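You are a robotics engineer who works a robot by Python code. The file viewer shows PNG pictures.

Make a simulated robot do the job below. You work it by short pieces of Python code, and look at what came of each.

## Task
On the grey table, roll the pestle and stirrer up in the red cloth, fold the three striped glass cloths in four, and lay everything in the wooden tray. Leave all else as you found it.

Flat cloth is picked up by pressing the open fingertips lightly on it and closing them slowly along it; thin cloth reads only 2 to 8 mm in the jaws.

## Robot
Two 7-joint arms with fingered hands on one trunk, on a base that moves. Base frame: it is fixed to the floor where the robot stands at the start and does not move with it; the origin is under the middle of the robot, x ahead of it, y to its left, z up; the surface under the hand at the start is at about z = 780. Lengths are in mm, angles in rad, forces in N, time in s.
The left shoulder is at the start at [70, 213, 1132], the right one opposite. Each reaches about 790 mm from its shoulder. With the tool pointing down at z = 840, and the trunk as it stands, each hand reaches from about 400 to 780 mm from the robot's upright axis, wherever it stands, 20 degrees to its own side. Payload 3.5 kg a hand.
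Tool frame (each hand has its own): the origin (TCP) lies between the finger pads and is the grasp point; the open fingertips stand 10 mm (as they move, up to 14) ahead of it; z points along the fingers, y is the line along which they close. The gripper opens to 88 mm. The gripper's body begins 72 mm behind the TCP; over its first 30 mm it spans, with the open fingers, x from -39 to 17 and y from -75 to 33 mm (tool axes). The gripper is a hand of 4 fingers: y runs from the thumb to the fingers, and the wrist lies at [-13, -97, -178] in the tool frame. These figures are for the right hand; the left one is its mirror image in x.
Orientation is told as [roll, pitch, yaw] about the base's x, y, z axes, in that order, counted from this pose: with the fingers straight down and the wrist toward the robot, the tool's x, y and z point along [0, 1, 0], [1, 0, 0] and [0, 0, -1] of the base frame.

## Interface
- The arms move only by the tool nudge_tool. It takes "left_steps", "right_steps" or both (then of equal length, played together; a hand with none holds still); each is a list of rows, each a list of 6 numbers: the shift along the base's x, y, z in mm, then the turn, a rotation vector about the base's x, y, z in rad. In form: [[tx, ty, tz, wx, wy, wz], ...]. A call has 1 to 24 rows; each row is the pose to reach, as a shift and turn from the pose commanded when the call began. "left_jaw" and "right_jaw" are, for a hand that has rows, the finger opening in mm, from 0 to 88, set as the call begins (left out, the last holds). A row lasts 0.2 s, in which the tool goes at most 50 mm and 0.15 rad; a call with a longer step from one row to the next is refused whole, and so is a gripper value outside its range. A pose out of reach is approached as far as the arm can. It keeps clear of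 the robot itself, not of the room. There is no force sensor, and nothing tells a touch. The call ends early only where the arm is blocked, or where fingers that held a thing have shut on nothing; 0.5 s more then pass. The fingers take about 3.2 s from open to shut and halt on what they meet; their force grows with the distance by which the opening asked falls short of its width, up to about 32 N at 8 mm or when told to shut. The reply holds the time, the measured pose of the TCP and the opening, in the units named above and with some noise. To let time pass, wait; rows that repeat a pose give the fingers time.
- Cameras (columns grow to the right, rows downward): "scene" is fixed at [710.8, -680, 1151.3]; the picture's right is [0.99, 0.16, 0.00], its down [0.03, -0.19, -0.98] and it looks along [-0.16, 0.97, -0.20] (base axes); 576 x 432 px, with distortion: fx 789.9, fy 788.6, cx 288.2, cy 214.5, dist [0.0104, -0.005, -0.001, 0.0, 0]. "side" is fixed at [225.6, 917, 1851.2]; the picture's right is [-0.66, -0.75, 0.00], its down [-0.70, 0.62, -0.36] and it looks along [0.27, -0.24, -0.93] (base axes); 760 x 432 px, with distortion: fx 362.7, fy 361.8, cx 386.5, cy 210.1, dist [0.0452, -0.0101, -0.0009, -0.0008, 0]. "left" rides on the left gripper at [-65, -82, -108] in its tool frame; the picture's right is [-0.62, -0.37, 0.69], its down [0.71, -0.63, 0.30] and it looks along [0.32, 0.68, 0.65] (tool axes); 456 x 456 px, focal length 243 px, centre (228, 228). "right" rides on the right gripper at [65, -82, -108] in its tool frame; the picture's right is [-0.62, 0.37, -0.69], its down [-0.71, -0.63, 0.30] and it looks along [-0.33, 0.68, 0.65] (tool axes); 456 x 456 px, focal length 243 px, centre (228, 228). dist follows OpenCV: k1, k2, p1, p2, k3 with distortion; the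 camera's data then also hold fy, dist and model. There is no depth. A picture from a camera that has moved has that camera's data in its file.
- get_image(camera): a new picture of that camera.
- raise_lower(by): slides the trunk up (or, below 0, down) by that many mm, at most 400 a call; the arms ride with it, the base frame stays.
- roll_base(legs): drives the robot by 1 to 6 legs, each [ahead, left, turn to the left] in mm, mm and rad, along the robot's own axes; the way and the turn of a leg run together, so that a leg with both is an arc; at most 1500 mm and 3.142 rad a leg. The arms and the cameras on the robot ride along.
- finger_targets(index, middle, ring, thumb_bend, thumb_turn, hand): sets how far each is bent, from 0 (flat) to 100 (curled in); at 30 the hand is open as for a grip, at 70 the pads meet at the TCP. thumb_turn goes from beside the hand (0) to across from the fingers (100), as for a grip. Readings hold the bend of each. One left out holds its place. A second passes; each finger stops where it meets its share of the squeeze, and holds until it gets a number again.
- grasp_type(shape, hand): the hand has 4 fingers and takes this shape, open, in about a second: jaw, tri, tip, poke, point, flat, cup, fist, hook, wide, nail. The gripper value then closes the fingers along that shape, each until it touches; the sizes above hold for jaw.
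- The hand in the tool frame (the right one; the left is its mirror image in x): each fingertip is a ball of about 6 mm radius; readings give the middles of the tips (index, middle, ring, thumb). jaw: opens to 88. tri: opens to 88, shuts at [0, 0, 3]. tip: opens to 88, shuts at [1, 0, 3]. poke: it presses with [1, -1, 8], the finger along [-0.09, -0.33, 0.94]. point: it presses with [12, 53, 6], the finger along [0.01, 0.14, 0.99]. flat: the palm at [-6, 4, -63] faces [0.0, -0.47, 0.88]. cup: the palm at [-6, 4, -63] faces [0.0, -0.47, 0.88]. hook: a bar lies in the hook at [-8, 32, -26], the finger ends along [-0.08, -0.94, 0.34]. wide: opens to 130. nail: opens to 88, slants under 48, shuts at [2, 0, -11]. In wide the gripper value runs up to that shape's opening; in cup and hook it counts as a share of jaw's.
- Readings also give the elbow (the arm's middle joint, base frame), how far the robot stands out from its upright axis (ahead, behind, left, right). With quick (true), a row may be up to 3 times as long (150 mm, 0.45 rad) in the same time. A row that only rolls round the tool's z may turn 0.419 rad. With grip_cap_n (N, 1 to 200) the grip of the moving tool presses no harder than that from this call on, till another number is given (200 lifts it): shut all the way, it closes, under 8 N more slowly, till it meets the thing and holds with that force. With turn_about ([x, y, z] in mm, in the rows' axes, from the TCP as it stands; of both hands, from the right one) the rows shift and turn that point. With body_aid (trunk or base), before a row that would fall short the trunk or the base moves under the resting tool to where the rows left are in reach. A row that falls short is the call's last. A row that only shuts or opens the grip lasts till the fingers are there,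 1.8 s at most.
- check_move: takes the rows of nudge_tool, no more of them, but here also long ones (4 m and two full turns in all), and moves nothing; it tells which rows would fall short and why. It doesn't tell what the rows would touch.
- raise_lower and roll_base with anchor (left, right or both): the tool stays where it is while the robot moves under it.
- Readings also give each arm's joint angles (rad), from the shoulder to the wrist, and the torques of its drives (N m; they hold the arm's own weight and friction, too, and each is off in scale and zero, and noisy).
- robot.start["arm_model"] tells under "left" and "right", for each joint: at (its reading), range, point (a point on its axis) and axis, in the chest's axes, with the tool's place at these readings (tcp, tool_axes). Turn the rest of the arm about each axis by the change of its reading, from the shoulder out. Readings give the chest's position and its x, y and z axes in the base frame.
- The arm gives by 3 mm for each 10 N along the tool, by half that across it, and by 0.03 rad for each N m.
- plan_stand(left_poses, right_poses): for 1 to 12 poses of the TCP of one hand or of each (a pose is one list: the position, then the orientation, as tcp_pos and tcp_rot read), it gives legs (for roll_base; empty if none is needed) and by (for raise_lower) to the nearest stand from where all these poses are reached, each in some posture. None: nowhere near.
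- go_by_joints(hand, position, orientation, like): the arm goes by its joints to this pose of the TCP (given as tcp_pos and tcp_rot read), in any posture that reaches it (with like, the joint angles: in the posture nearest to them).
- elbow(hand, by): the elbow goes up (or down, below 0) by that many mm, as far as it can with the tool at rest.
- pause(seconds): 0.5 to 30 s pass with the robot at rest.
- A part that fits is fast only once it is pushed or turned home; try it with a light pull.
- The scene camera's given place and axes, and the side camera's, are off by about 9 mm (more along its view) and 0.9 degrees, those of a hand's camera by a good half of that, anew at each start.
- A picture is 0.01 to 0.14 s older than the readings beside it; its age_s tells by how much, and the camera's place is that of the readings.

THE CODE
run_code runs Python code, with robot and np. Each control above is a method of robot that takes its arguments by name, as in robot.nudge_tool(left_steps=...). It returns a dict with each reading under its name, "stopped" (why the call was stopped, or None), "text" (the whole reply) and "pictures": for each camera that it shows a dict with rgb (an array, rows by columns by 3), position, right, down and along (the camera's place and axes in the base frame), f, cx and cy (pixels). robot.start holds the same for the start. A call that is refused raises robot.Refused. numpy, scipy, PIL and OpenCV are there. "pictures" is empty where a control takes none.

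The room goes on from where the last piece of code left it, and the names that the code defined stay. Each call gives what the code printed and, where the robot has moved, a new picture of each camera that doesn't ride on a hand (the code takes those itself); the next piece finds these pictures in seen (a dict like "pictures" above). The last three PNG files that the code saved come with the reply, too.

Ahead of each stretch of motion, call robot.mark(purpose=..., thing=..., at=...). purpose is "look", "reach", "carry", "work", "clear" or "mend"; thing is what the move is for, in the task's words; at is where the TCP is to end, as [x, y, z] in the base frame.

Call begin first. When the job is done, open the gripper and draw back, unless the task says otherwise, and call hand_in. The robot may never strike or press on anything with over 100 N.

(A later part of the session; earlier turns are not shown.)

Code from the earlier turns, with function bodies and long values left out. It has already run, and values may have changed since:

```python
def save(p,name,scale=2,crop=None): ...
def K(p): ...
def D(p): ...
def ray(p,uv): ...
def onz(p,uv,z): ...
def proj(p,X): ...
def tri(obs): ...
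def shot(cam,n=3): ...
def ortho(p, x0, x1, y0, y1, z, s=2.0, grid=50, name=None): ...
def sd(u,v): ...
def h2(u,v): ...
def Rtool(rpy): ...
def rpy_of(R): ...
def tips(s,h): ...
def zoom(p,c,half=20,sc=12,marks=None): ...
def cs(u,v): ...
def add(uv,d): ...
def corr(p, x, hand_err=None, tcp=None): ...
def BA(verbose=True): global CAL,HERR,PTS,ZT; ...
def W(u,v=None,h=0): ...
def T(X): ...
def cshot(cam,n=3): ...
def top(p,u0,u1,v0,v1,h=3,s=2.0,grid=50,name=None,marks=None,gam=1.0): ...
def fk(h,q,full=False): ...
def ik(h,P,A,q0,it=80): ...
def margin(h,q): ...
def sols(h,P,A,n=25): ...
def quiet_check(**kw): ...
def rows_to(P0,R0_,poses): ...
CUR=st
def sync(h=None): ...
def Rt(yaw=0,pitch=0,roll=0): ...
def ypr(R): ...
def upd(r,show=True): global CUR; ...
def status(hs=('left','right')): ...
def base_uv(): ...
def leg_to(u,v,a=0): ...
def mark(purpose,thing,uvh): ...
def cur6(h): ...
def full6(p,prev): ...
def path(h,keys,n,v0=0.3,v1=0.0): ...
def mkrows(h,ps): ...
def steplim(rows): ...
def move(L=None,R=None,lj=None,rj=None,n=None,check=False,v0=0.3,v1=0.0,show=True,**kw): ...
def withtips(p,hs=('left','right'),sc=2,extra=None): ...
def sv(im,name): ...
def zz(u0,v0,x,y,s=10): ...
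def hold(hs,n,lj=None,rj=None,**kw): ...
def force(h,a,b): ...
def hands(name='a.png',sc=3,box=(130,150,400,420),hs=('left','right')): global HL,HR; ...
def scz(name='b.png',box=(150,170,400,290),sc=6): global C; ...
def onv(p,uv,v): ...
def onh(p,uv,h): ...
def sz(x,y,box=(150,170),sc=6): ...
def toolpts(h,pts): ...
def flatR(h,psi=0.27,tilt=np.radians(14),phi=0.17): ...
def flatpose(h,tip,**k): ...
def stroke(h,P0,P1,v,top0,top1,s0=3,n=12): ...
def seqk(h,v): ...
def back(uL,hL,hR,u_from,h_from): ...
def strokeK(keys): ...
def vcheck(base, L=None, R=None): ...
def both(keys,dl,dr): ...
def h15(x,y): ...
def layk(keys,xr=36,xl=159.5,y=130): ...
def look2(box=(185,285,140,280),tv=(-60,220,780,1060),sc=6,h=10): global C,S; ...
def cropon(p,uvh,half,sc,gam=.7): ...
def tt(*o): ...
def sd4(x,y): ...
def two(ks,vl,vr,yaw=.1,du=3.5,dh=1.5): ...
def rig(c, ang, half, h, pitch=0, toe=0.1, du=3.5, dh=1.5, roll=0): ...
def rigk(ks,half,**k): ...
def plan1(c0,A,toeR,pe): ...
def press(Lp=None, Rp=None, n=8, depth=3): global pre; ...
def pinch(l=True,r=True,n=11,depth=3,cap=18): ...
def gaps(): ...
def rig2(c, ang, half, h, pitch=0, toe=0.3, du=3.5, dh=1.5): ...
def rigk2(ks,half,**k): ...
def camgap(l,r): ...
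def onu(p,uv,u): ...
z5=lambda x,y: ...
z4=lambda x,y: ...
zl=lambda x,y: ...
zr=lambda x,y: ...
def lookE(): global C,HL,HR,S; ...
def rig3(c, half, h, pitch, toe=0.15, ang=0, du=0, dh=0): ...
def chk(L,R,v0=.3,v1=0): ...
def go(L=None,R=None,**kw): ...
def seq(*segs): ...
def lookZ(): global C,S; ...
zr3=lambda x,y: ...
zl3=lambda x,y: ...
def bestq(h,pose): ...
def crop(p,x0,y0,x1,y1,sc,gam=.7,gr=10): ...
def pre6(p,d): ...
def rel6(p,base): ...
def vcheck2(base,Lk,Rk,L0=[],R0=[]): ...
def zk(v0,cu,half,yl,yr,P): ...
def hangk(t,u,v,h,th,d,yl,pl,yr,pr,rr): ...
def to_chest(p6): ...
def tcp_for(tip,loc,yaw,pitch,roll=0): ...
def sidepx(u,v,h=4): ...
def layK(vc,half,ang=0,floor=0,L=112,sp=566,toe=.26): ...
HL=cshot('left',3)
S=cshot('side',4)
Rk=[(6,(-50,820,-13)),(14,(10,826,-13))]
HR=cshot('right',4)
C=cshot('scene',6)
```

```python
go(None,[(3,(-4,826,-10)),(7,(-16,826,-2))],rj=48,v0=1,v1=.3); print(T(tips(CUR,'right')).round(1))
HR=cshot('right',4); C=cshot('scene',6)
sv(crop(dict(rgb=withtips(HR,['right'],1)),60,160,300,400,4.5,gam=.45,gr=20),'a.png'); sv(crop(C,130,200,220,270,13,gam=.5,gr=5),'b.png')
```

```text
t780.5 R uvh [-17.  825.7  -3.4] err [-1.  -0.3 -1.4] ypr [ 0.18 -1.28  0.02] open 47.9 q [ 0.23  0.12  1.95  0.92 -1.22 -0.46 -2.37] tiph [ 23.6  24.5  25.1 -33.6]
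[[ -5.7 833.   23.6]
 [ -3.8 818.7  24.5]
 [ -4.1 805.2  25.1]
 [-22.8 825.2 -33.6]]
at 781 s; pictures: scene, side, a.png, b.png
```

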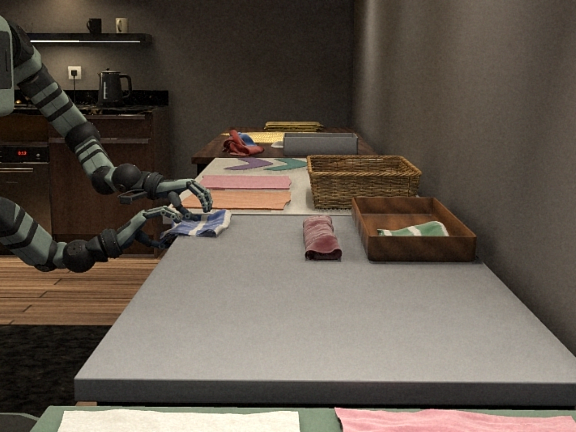

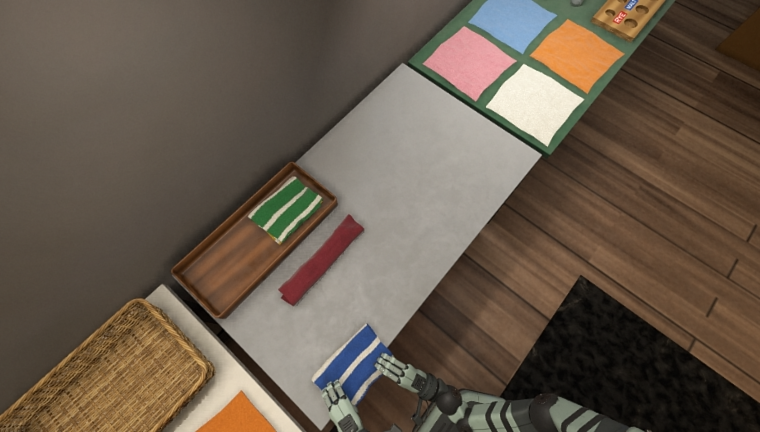

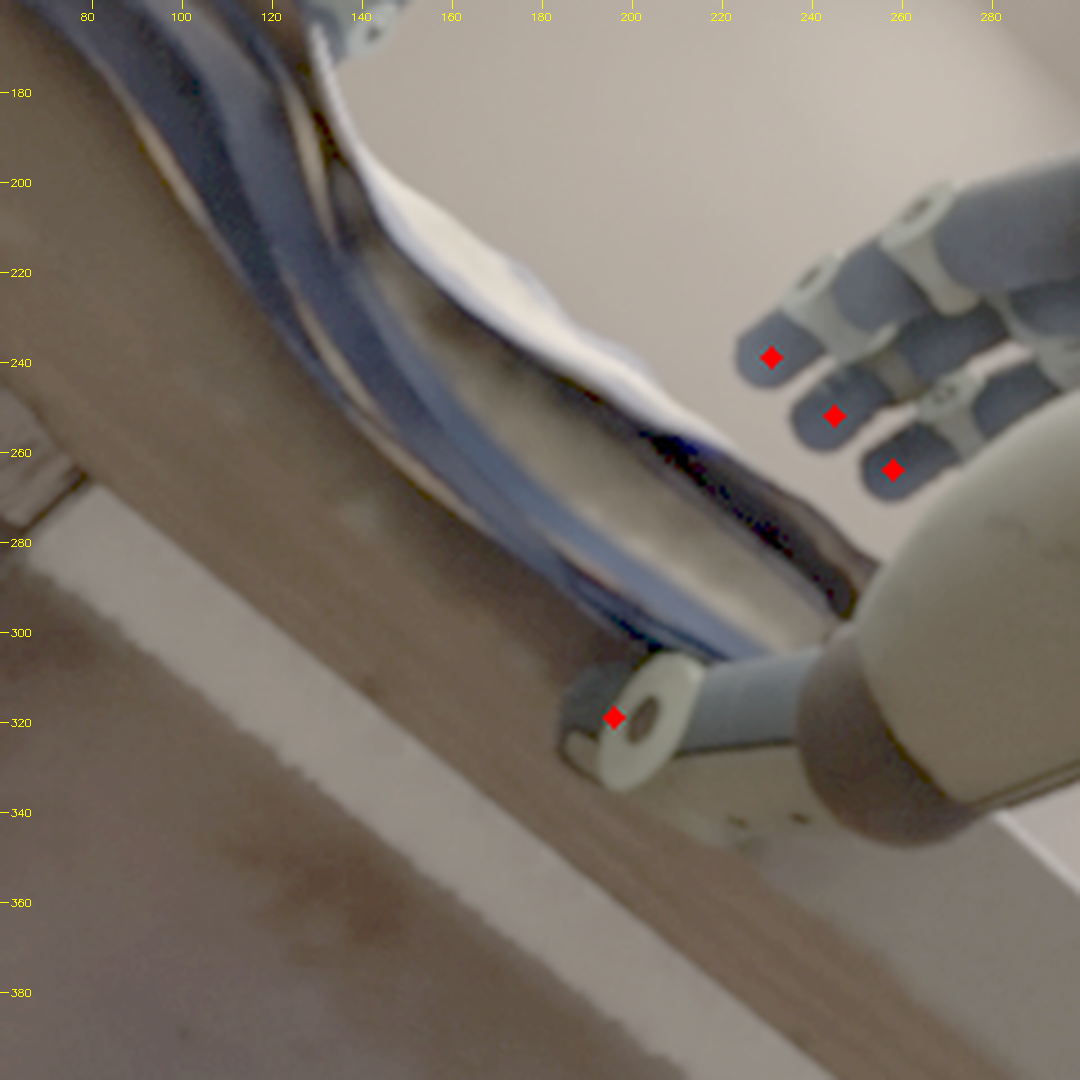

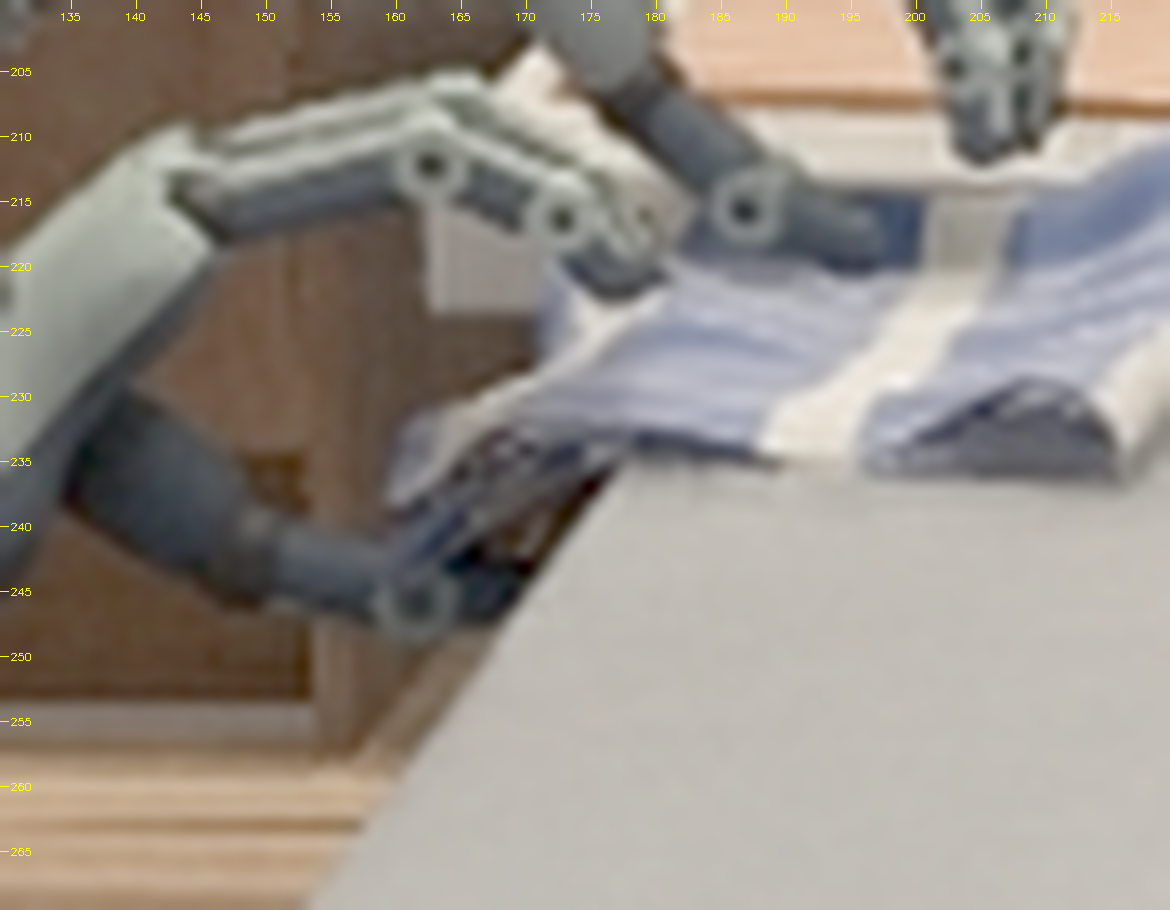

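```python
go(None,[(4,(-21,826,3)),(9,(-22,826,9)),(12,())],rj=0,grip_cap_n=15,v0=.8); gaps(); print(T(tips(CUR,'right')).round(1))
HR=cshot('right',4); C=cshot('scene',6); HL=cshot('left',3)
sv(np.hstack([crop(HL,200,140,456,456,3,gam=.45,gr=20),crop(HR,40,100,300,416,3,gam=.45,gr=20)]),'a.png'); sv(crop(C,130,200,220,270,13,gam=.5,gr=5),'b.png')
```

```text
t783.0 R uvh [-23.4 825.8   8.3] err [-1.4 -0.2 -0.7] ypr [ 0.19 -1.28  0.01] open 0.0 q [ 0.23  0.17  1.9   1.04 -1.23 -0.39 -2.42] tiph [10.5 11.3  7.7 -2.8]
left [[-5.4, 16.9, 3.2], [9.1, 17.5, 3.4], [23.4, 18.0, 0.0], [0.0, -16.9, 3.4]] gap [34.2 35.6]
right [[5.4, 3.5, 4.1], [-9.8, 4.6, 4.8], [-23.5, -0.1, 1.5], [1.4, -10.5, 3.7]] gap [14.6 18.8]
[[-19.6 832.1  10.5]
 [-15.6 817.4  11.3]
 [-17.3 803.    7.7]
 [-23.1 827.3  -2.8]]
at 783 s; pictures: scene, side, a.png, b.png
```

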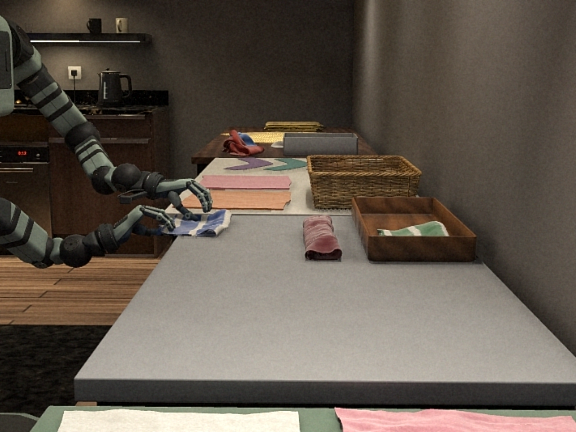

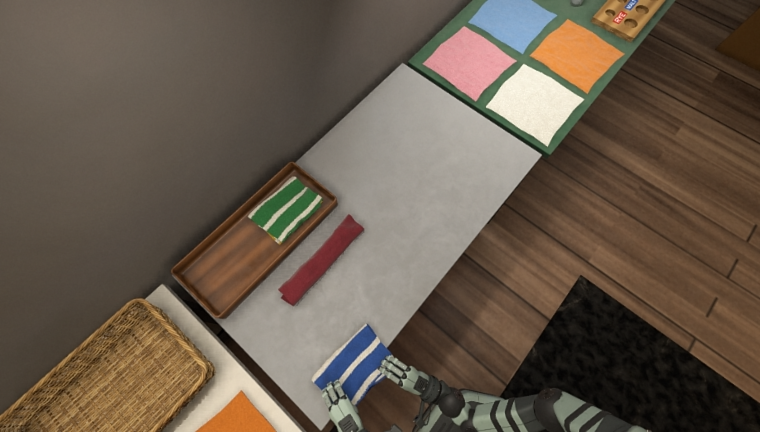

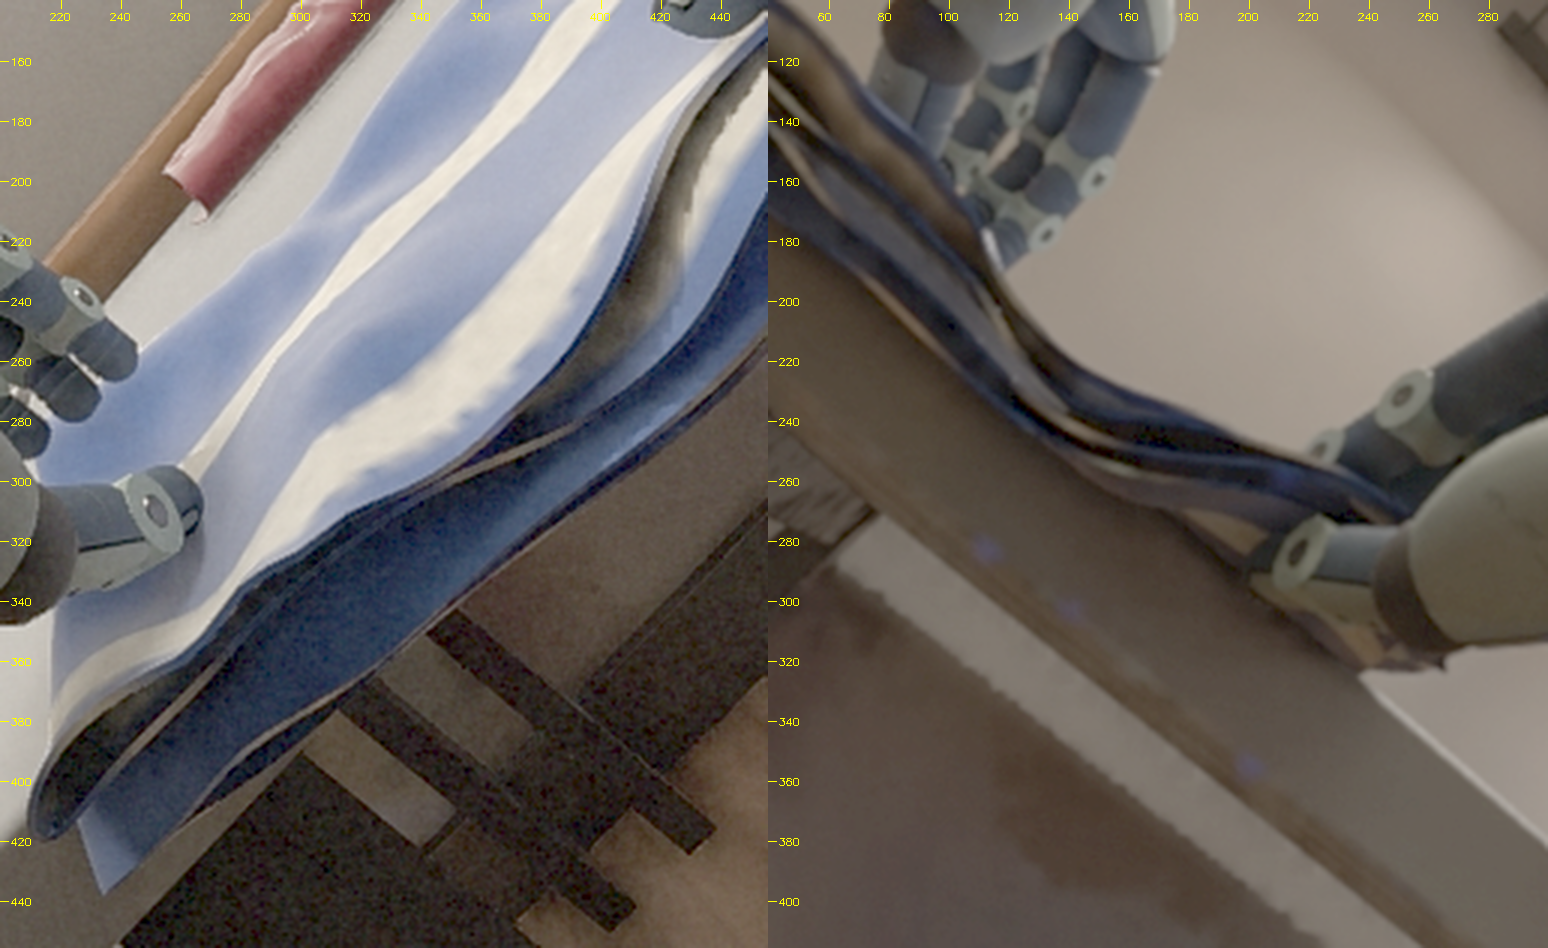

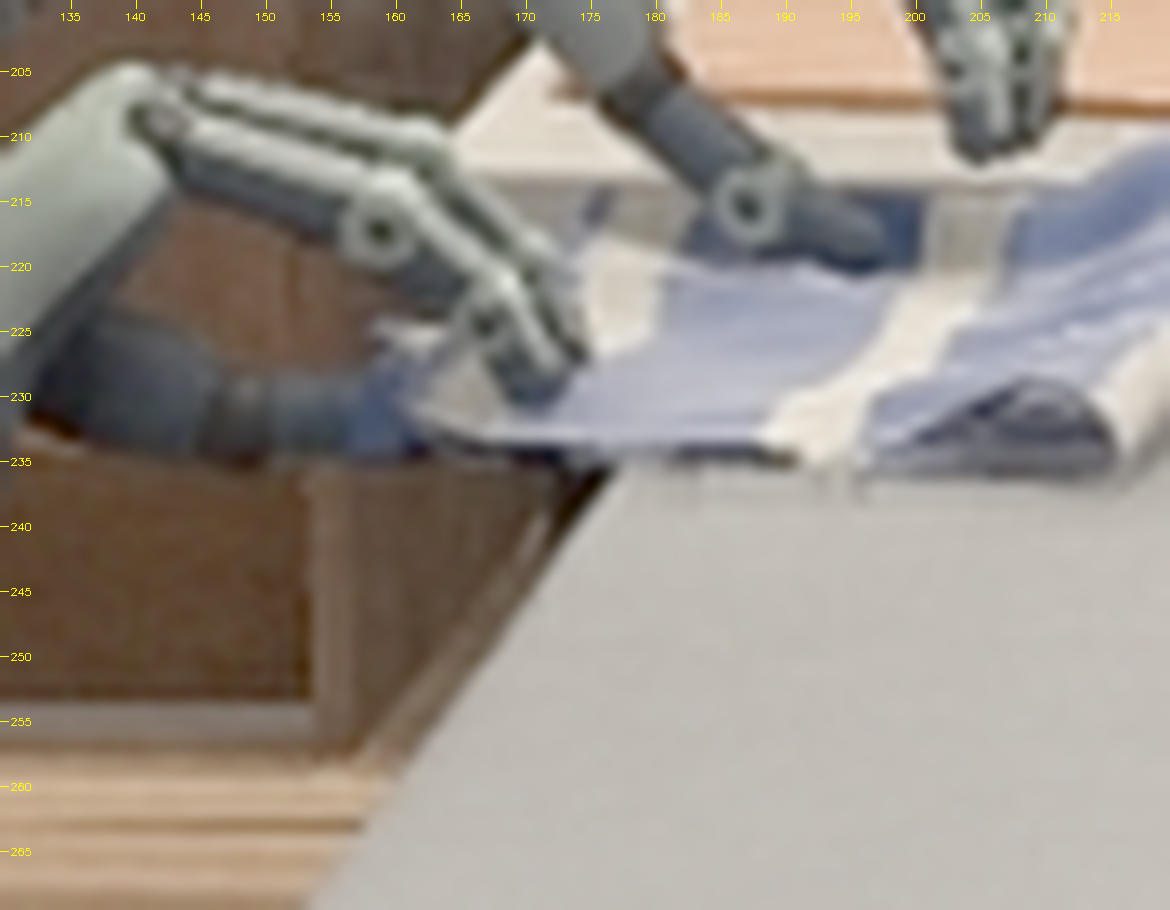

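```python
l0=cur6('left')
L1=[(4,(l0[0],938,41)),(9,(-15,952,60,-.25,-.9,0))]; R1=[(3,()),(9,(-19,826,14,.2,-1.27,0))]
L2=[(5,(-62,964,40,-.25,-1.15,0)),(11,(-70,966,-3,-.23,-1.27,0))]
r=np.array(R1[-1][1]); print([camgap(full6(k[1],l0),r) for k in L1+L2],camgap((-3,957,-3,-.24,-1.27,0),r))
mark('reach','blue striped glass cloth',(-3,957,-3))
go(L1,R1,v1=.8,show=False); go(L2,None,lj=56,v0=.8)
HL=cshot('left',4); HR=cshot('right',3); C=cshot('scene',4); S=cshot('side',4)
sv(np.hstack([crop(dict(rgb=withtips(HL,['left'],1)),176,100,456,380,3.4,gam=.45,gr=20),crop(HR,0,60,260,340,3.4,gam=.45,gr=20)]),'a.png'); top(S,-80,120,760,1020,4,4.2,name='c.png',grid=20,gam=.7); print(T(tips(CUR,'left')).round(1))
```

```text
[120.5, 111.7, 94.6, 86.8] 63.8
t789.4 L uvh [-71.1 966.6  -3.7] err [-1.1  0.6 -0.7] ypr [-0.23 -1.26 -0.  ] open 54.3 q [ 0.13  0.34  1.87  1.2  -1.27 -0.44 -2.39] tiph [ 28.3  26.9  29.7 -36.6]
[[-59.5 959.   28.3]
 [-55.5 972.   26.9]
 [-54.3 986.8  29.7]
 [-79.1 969.2 -36.6]]
at 789 s; pictures: scene, side, a.png, c.png
```

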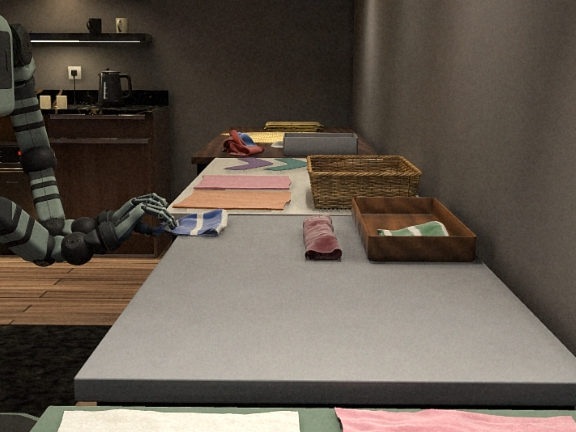

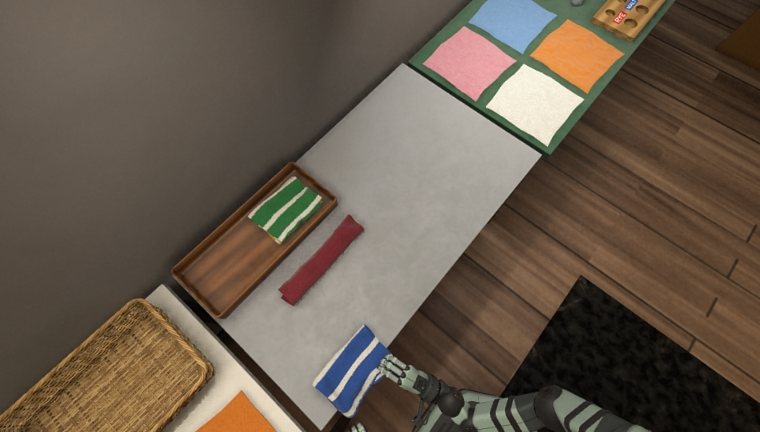

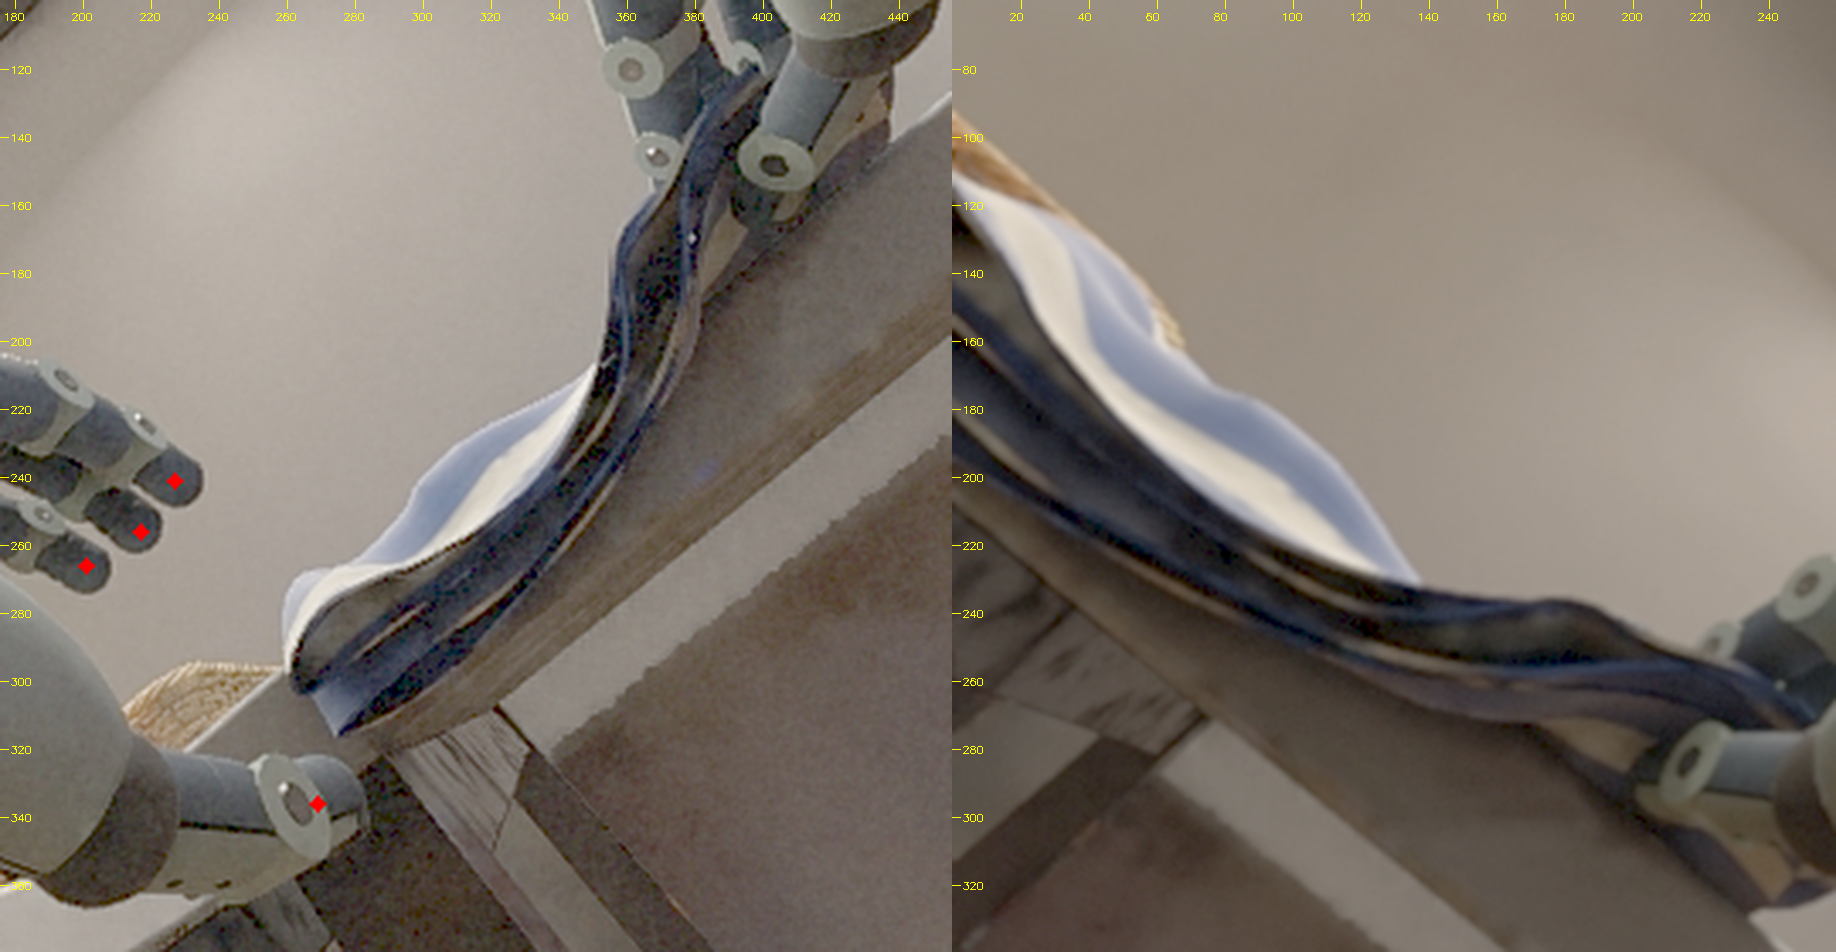

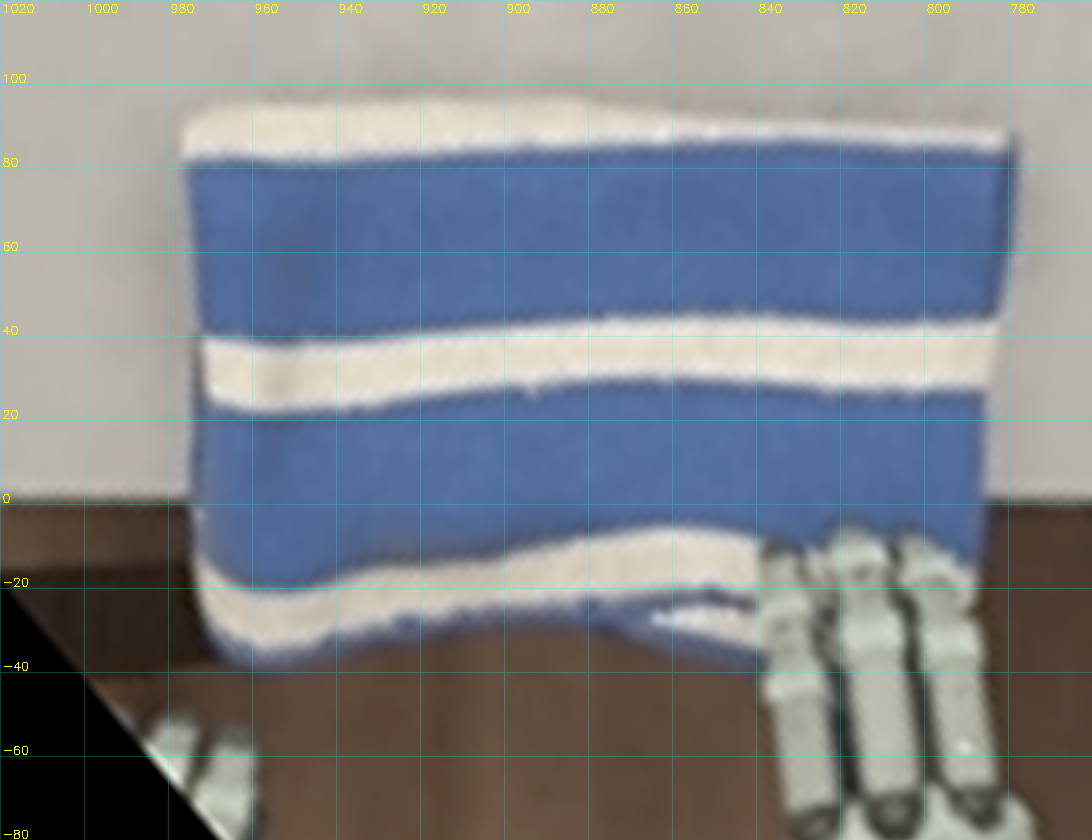

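```python
for px in [(276,317),(290,308),(300,301),(320,283),(340,257),(263,303)]: print(px,[onu(HL,px,u) for u in (-20,-30,-38)])
for px in [(0,197),(40,220),(100,247)]: print(px,[onu(HR,px,u) for u in (-20,-30,-38)])
```

```text
(276, 317) [array([-20. , 972.4, -26.5]), array([-30. , 970.4, -27.4]), array([-38. , 968.7, -28.1])]
(290, 308) [array([-20. , 960. , -27.9]), array([-30. , 958.5, -28.7]), array([-38. , 957.4, -29.4])]
(300, 301) [array([-20. , 950.9, -28.6]), array([-30. , 950. , -29.4]), array([-38. , 949.3, -30. ])]
(320, 283) [array([-20. , 931.4, -27.9]), array([-30. , 931.5, -28.8]), array([-38. , 931.5, -29.4])]
(340, 257) [array([-20. , 908.2, -23.2]), array([-30. , 909.5, -24.2]), array([-38. , 910.5, -25.1])]
(263, 303) [array([-20. , 973.9, -12.8]), array([-30. , 971.8, -14.4]), array([-38. , 970.1, -15.7])]
(0, 197) [array([-20. , 933.6, -30.5]), array([-30. , 928.6, -30.8]), array([-38. , 924.7, -31. ])]
(40, 220) [array([-20. , 915. , -27.5]), array([-30. , 911.4, -28. ]), array([-38. , 908.5, -28.4])]
(100, 247) [array([-20. , 887. , -19.8]), array([-30. , 885.5, -20.9]), array([-38. , 884.2, -21.7])]
at 789 s; pictures: none, as the robot has not moved
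```

```python
Lk=[(4,(-55,962,-6)),(11,(-4,953,-6,-.24,-1.27,0))]; print(camgap(Lk[-1][1],cur6('right')))
go(Lk,None,lj=61); print(T(tips(CUR,'left')).round(1))
HL=cshot('left',3); HR=cshot('right',3); sv(np.hstack([crop(dict(rgb=withtips(HL,['left'],1)),156,160,376,380,4.2,gam=.45,gr=20),crop(dict(rgb=withtips(HR,['left'],1)),0,60,220,280,4.2,gam=.45,gr=20)]),'a.png')
```

```text
60.8
t792.6 L uvh [ -5.9 953.6  -7.1] err [-1.9  0.6 -1.1] ypr [-0.23 -1.27 -0.01] open 59.6 q [ 0.26  0.2   1.94  0.92 -1.19 -0.47 -2.28] tiph [ 26.   27.   27.2 -43.7]
[[  5.4 945.7  26. ]
 [  9.5 959.2  27. ]
 [ 10.8 973.9  27.2]
 [-14.4 955.7 -43.7]]
at 793 s; pictures: scene, side, a.png
```

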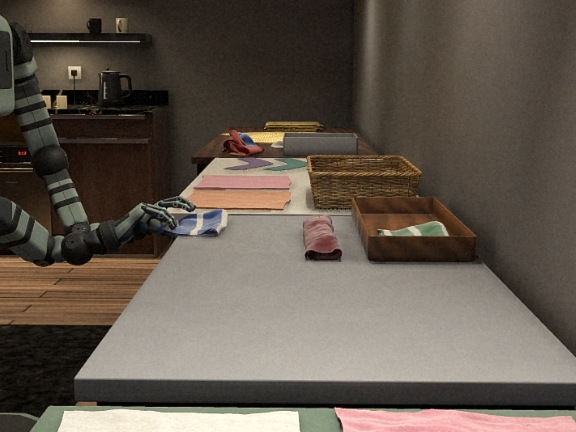

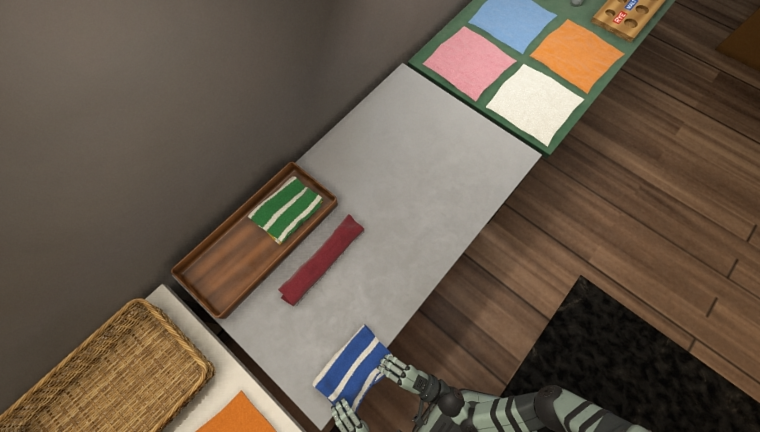

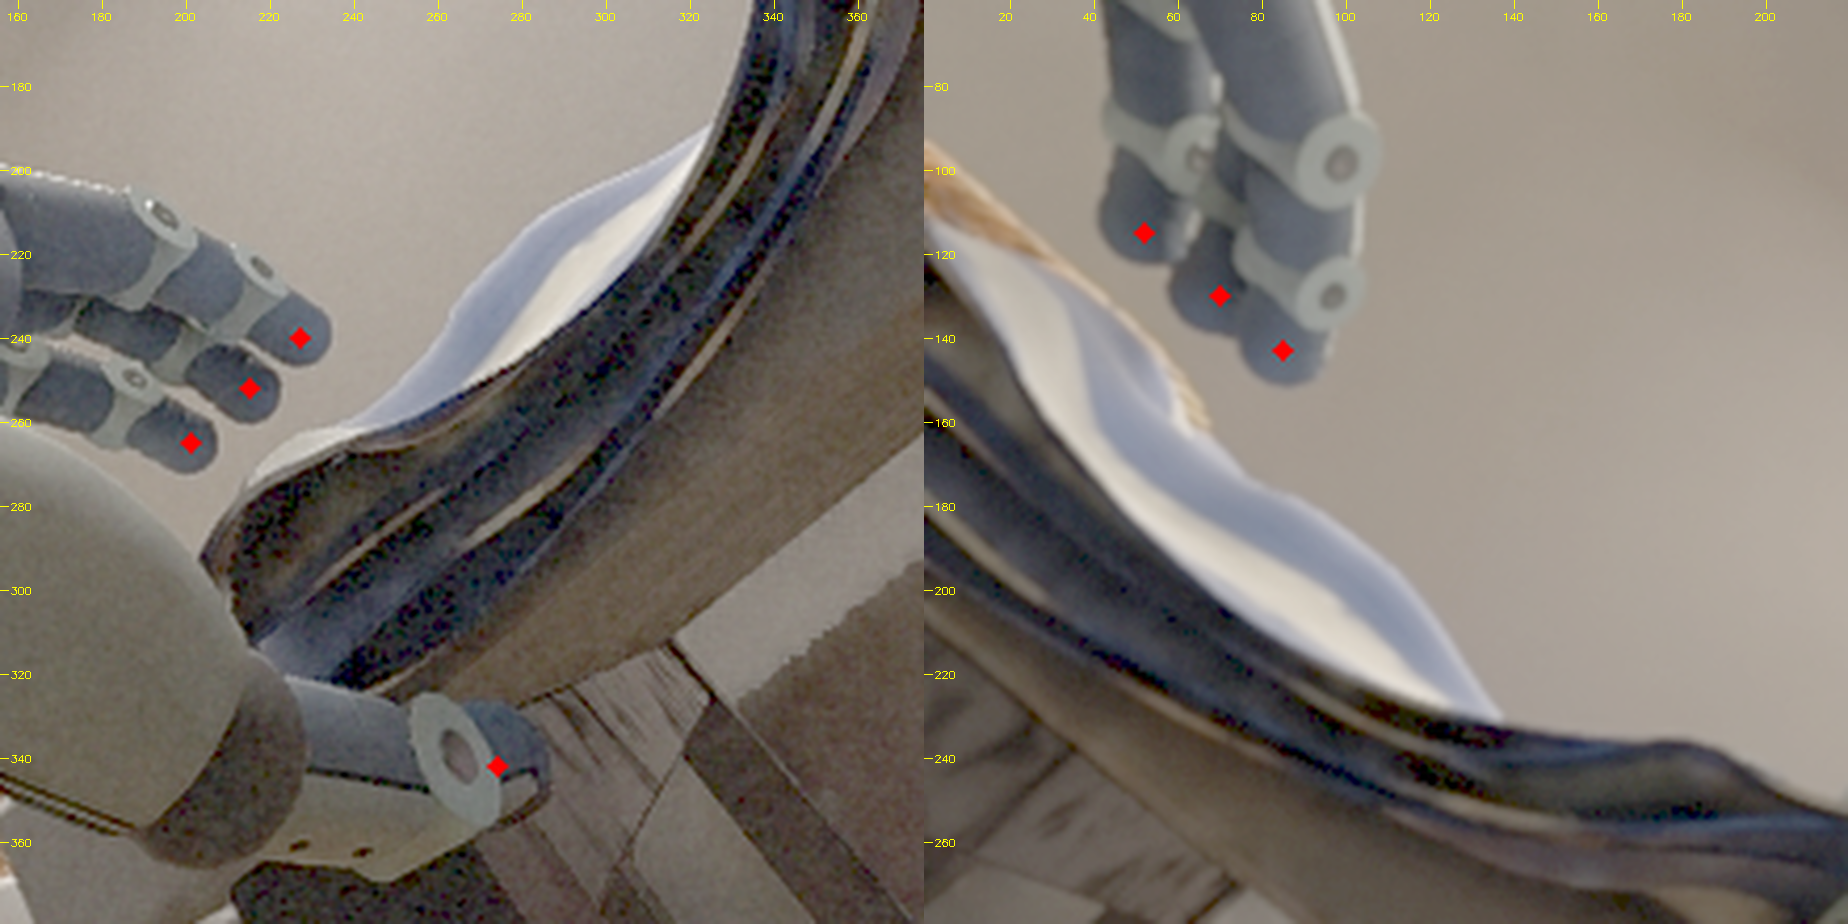

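```python
go([(2,(-4,953,-4)),(6,(-14,953,3)),(11,(-20,953,12)),(14,())],None,lj=0,grip_cap_n=15,v0=.8); gaps(); print(T(tips(CUR,'left')).round(1))
HL=cshot('left',3); HR=cshot('right',3); S=cshot('side',4); sv(np.hstack([crop(HL,156,160,376,380,4.2,gam=.45,gr=20),crop(HR,0,60,220,280,4.2,gam=.45,gr=20)]),'a.png'); top(S,-80,120,760,1020,4,4.2,name='c.png',grid=20,gam=.7)
```

```text
t799.1 L uvh [-21.5 953.4  10.5] err [-1.5  0.4 -1.5] ypr [-0.23 -1.27 -0.01] open 0.0 q [ 0.25  0.3   1.86  1.13 -1.21 -0.36 -2.37] tiph [17.3 17.8 14.5  5.1]
left [[-4.6, 9.0, 6.0], [9.5, 8.9, 4.1], [23.3, 4.5, 0.6], [-1.2, -4.9, 2.5]] gap [14.7 17.5]
right [[7.4, 3.7, 4.3], [-9.8, 4.6, 4.8], [-23.5, -0.1, 1.5], [0.7, -9.9, 4.4]] gap [15.2 17.9]
[[-14.5 947.   17.3]
 [-12.9 961.1  17.8]
 [-14.1 975.6  14.5]
 [-20.9 952.    5.1]]
at 799 s; pictures: scene, side, a.png, c.png
```

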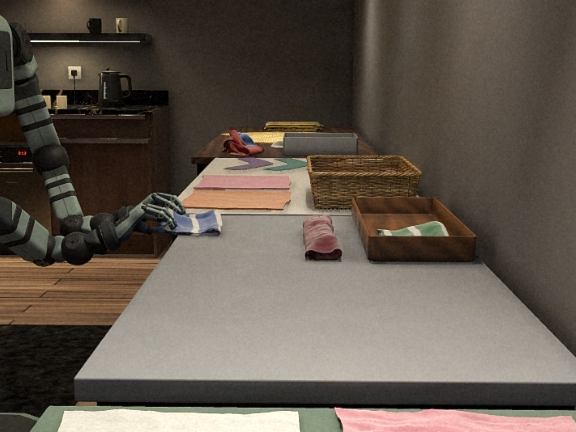

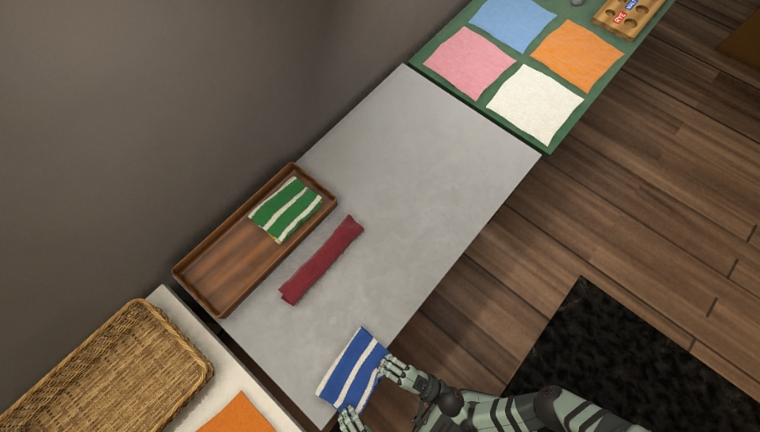

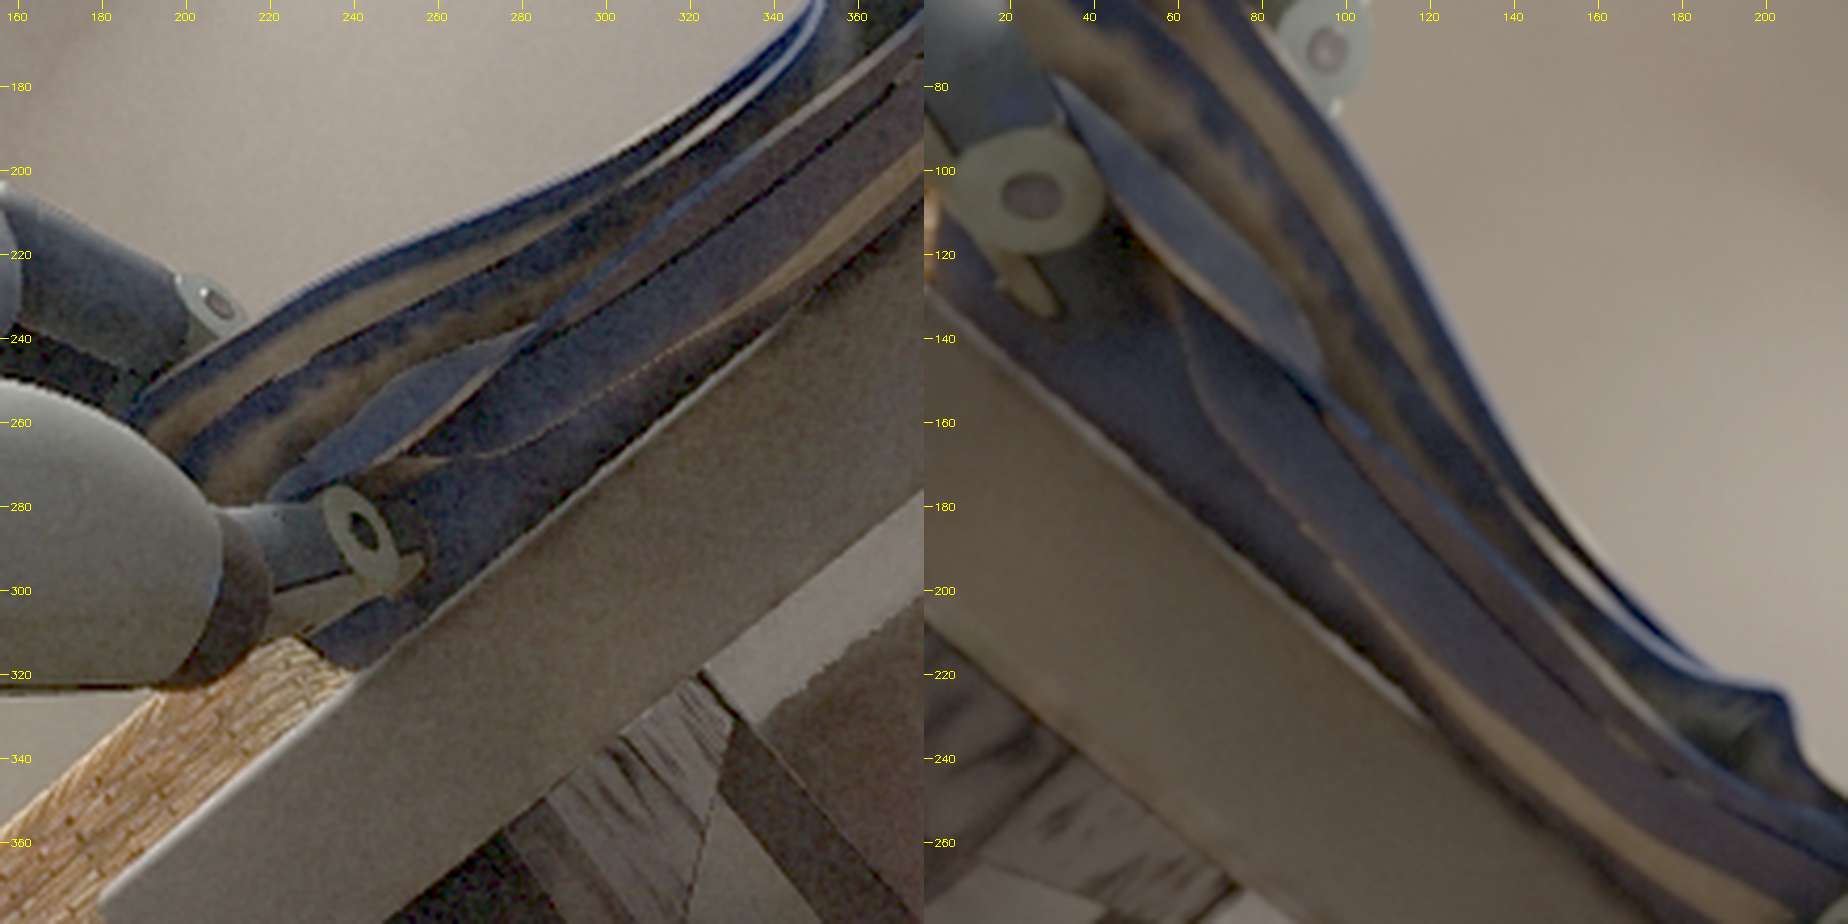

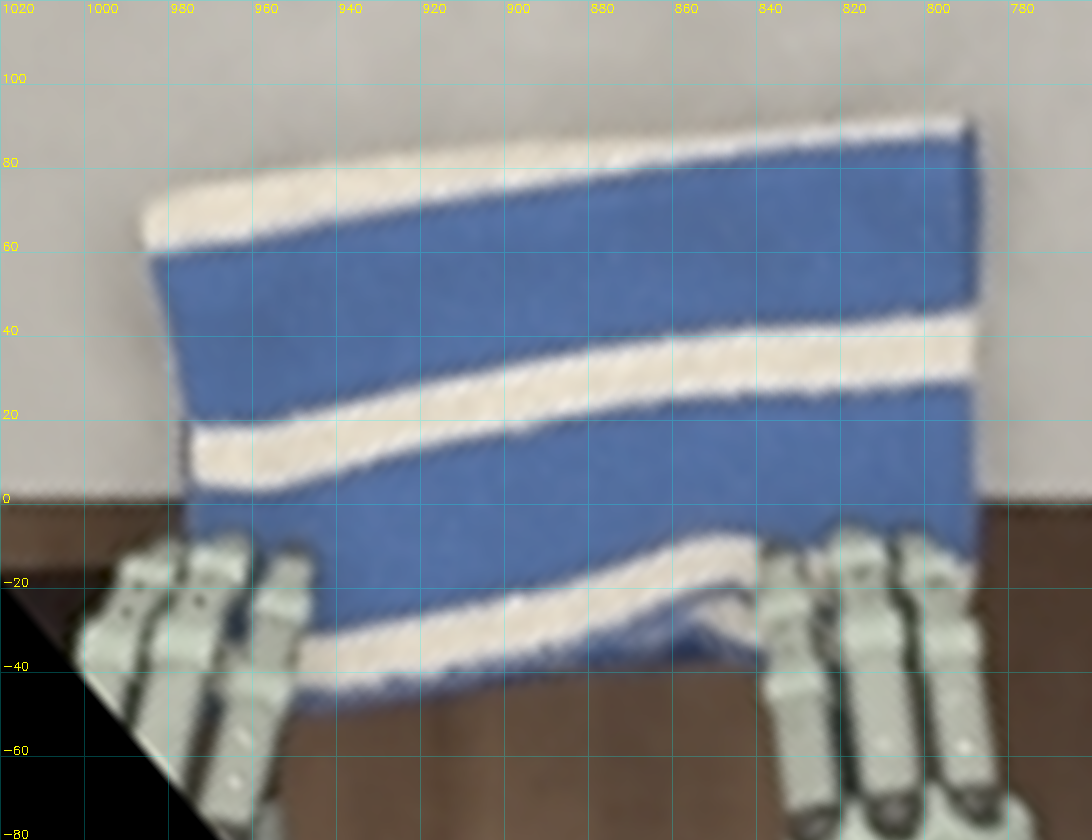

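```python
vc=889.5
s=rigk([(6,(-10,vc),-.03,70,-1.1),(13,(15,vc),-.06,145,-.8),(20,(45,vc),-.08,190,-.55)],64,toe=.26,du=0,dh=1.0)
lk=rigk([(8,(529,901),-.08,140,-.55),(12,(531,901),-.08,103,-.55),(18,(500,901),-.08,63,-.55),(24,(474,901),-.08,33,-.55)],64,toe=.26,du=0,dh=1.0)
print([camgap(a[1],b[1]) for a,b in zip(*s)],np.round(s[0][-1][1],2),np.round(s[1][-1][1],2))
print(chk(*s))
for bv in (780,800): print(bv,vcheck2((-210,bv,0,0),lk[0],lk[1],L0=[k[1] for k in s[0]],R0=[k[1] for k in s[1]]))
```

```text
[71.0, 71.6, 67.4] [ 50.11 953.3  191.    -0.34  -0.55   0.  ] [ 39.89 825.7  189.     0.18  -0.55   0.  ]
('every row is in reach', [(np.float64(12.3), np.float64(0.047)), (np.float64(12.1), np.float64(0.047))])
780 every row is in reach
800 every row is in reach
at 799 s; pictures: scene, side
```

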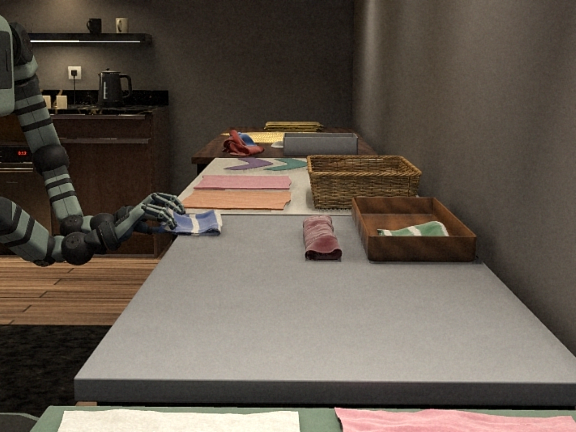

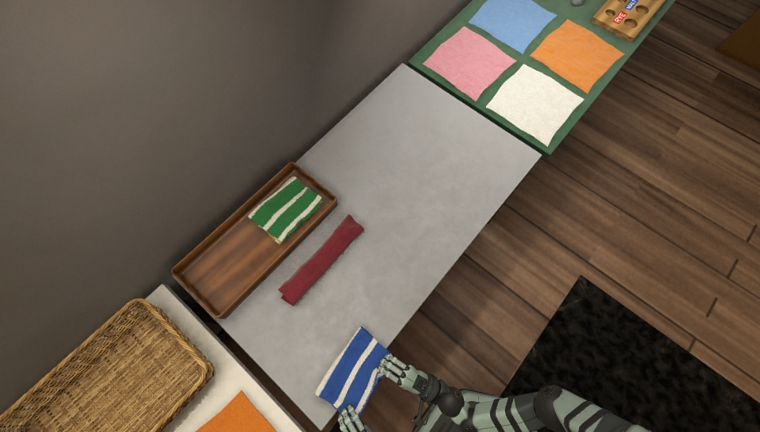

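```python
S=cshot('side',4); C=cshot('scene',4)
sv(np.hstack([crop(S,110,270,250,410,6,gr=10),crop(C,290,140,430,280,6,gr=10)]),'a.png')
print(tt((S,(212,369)),(C,(309,172))),tt((S,(140,299)),(C,(421,172))))
print(onh(S,(212,369),100),onh(S,(212,369),80))
```

```text
(array([ 285. , 1088. ,   98.8]), [0.6, 0.6]) (array([ 558. , 1100.2,   96. ]), [4.5, 4.5])
[ 285.3 1087.7  100. ] [ 291.5 1093.8   80. ]
at 799 s; pictures: a.png
```

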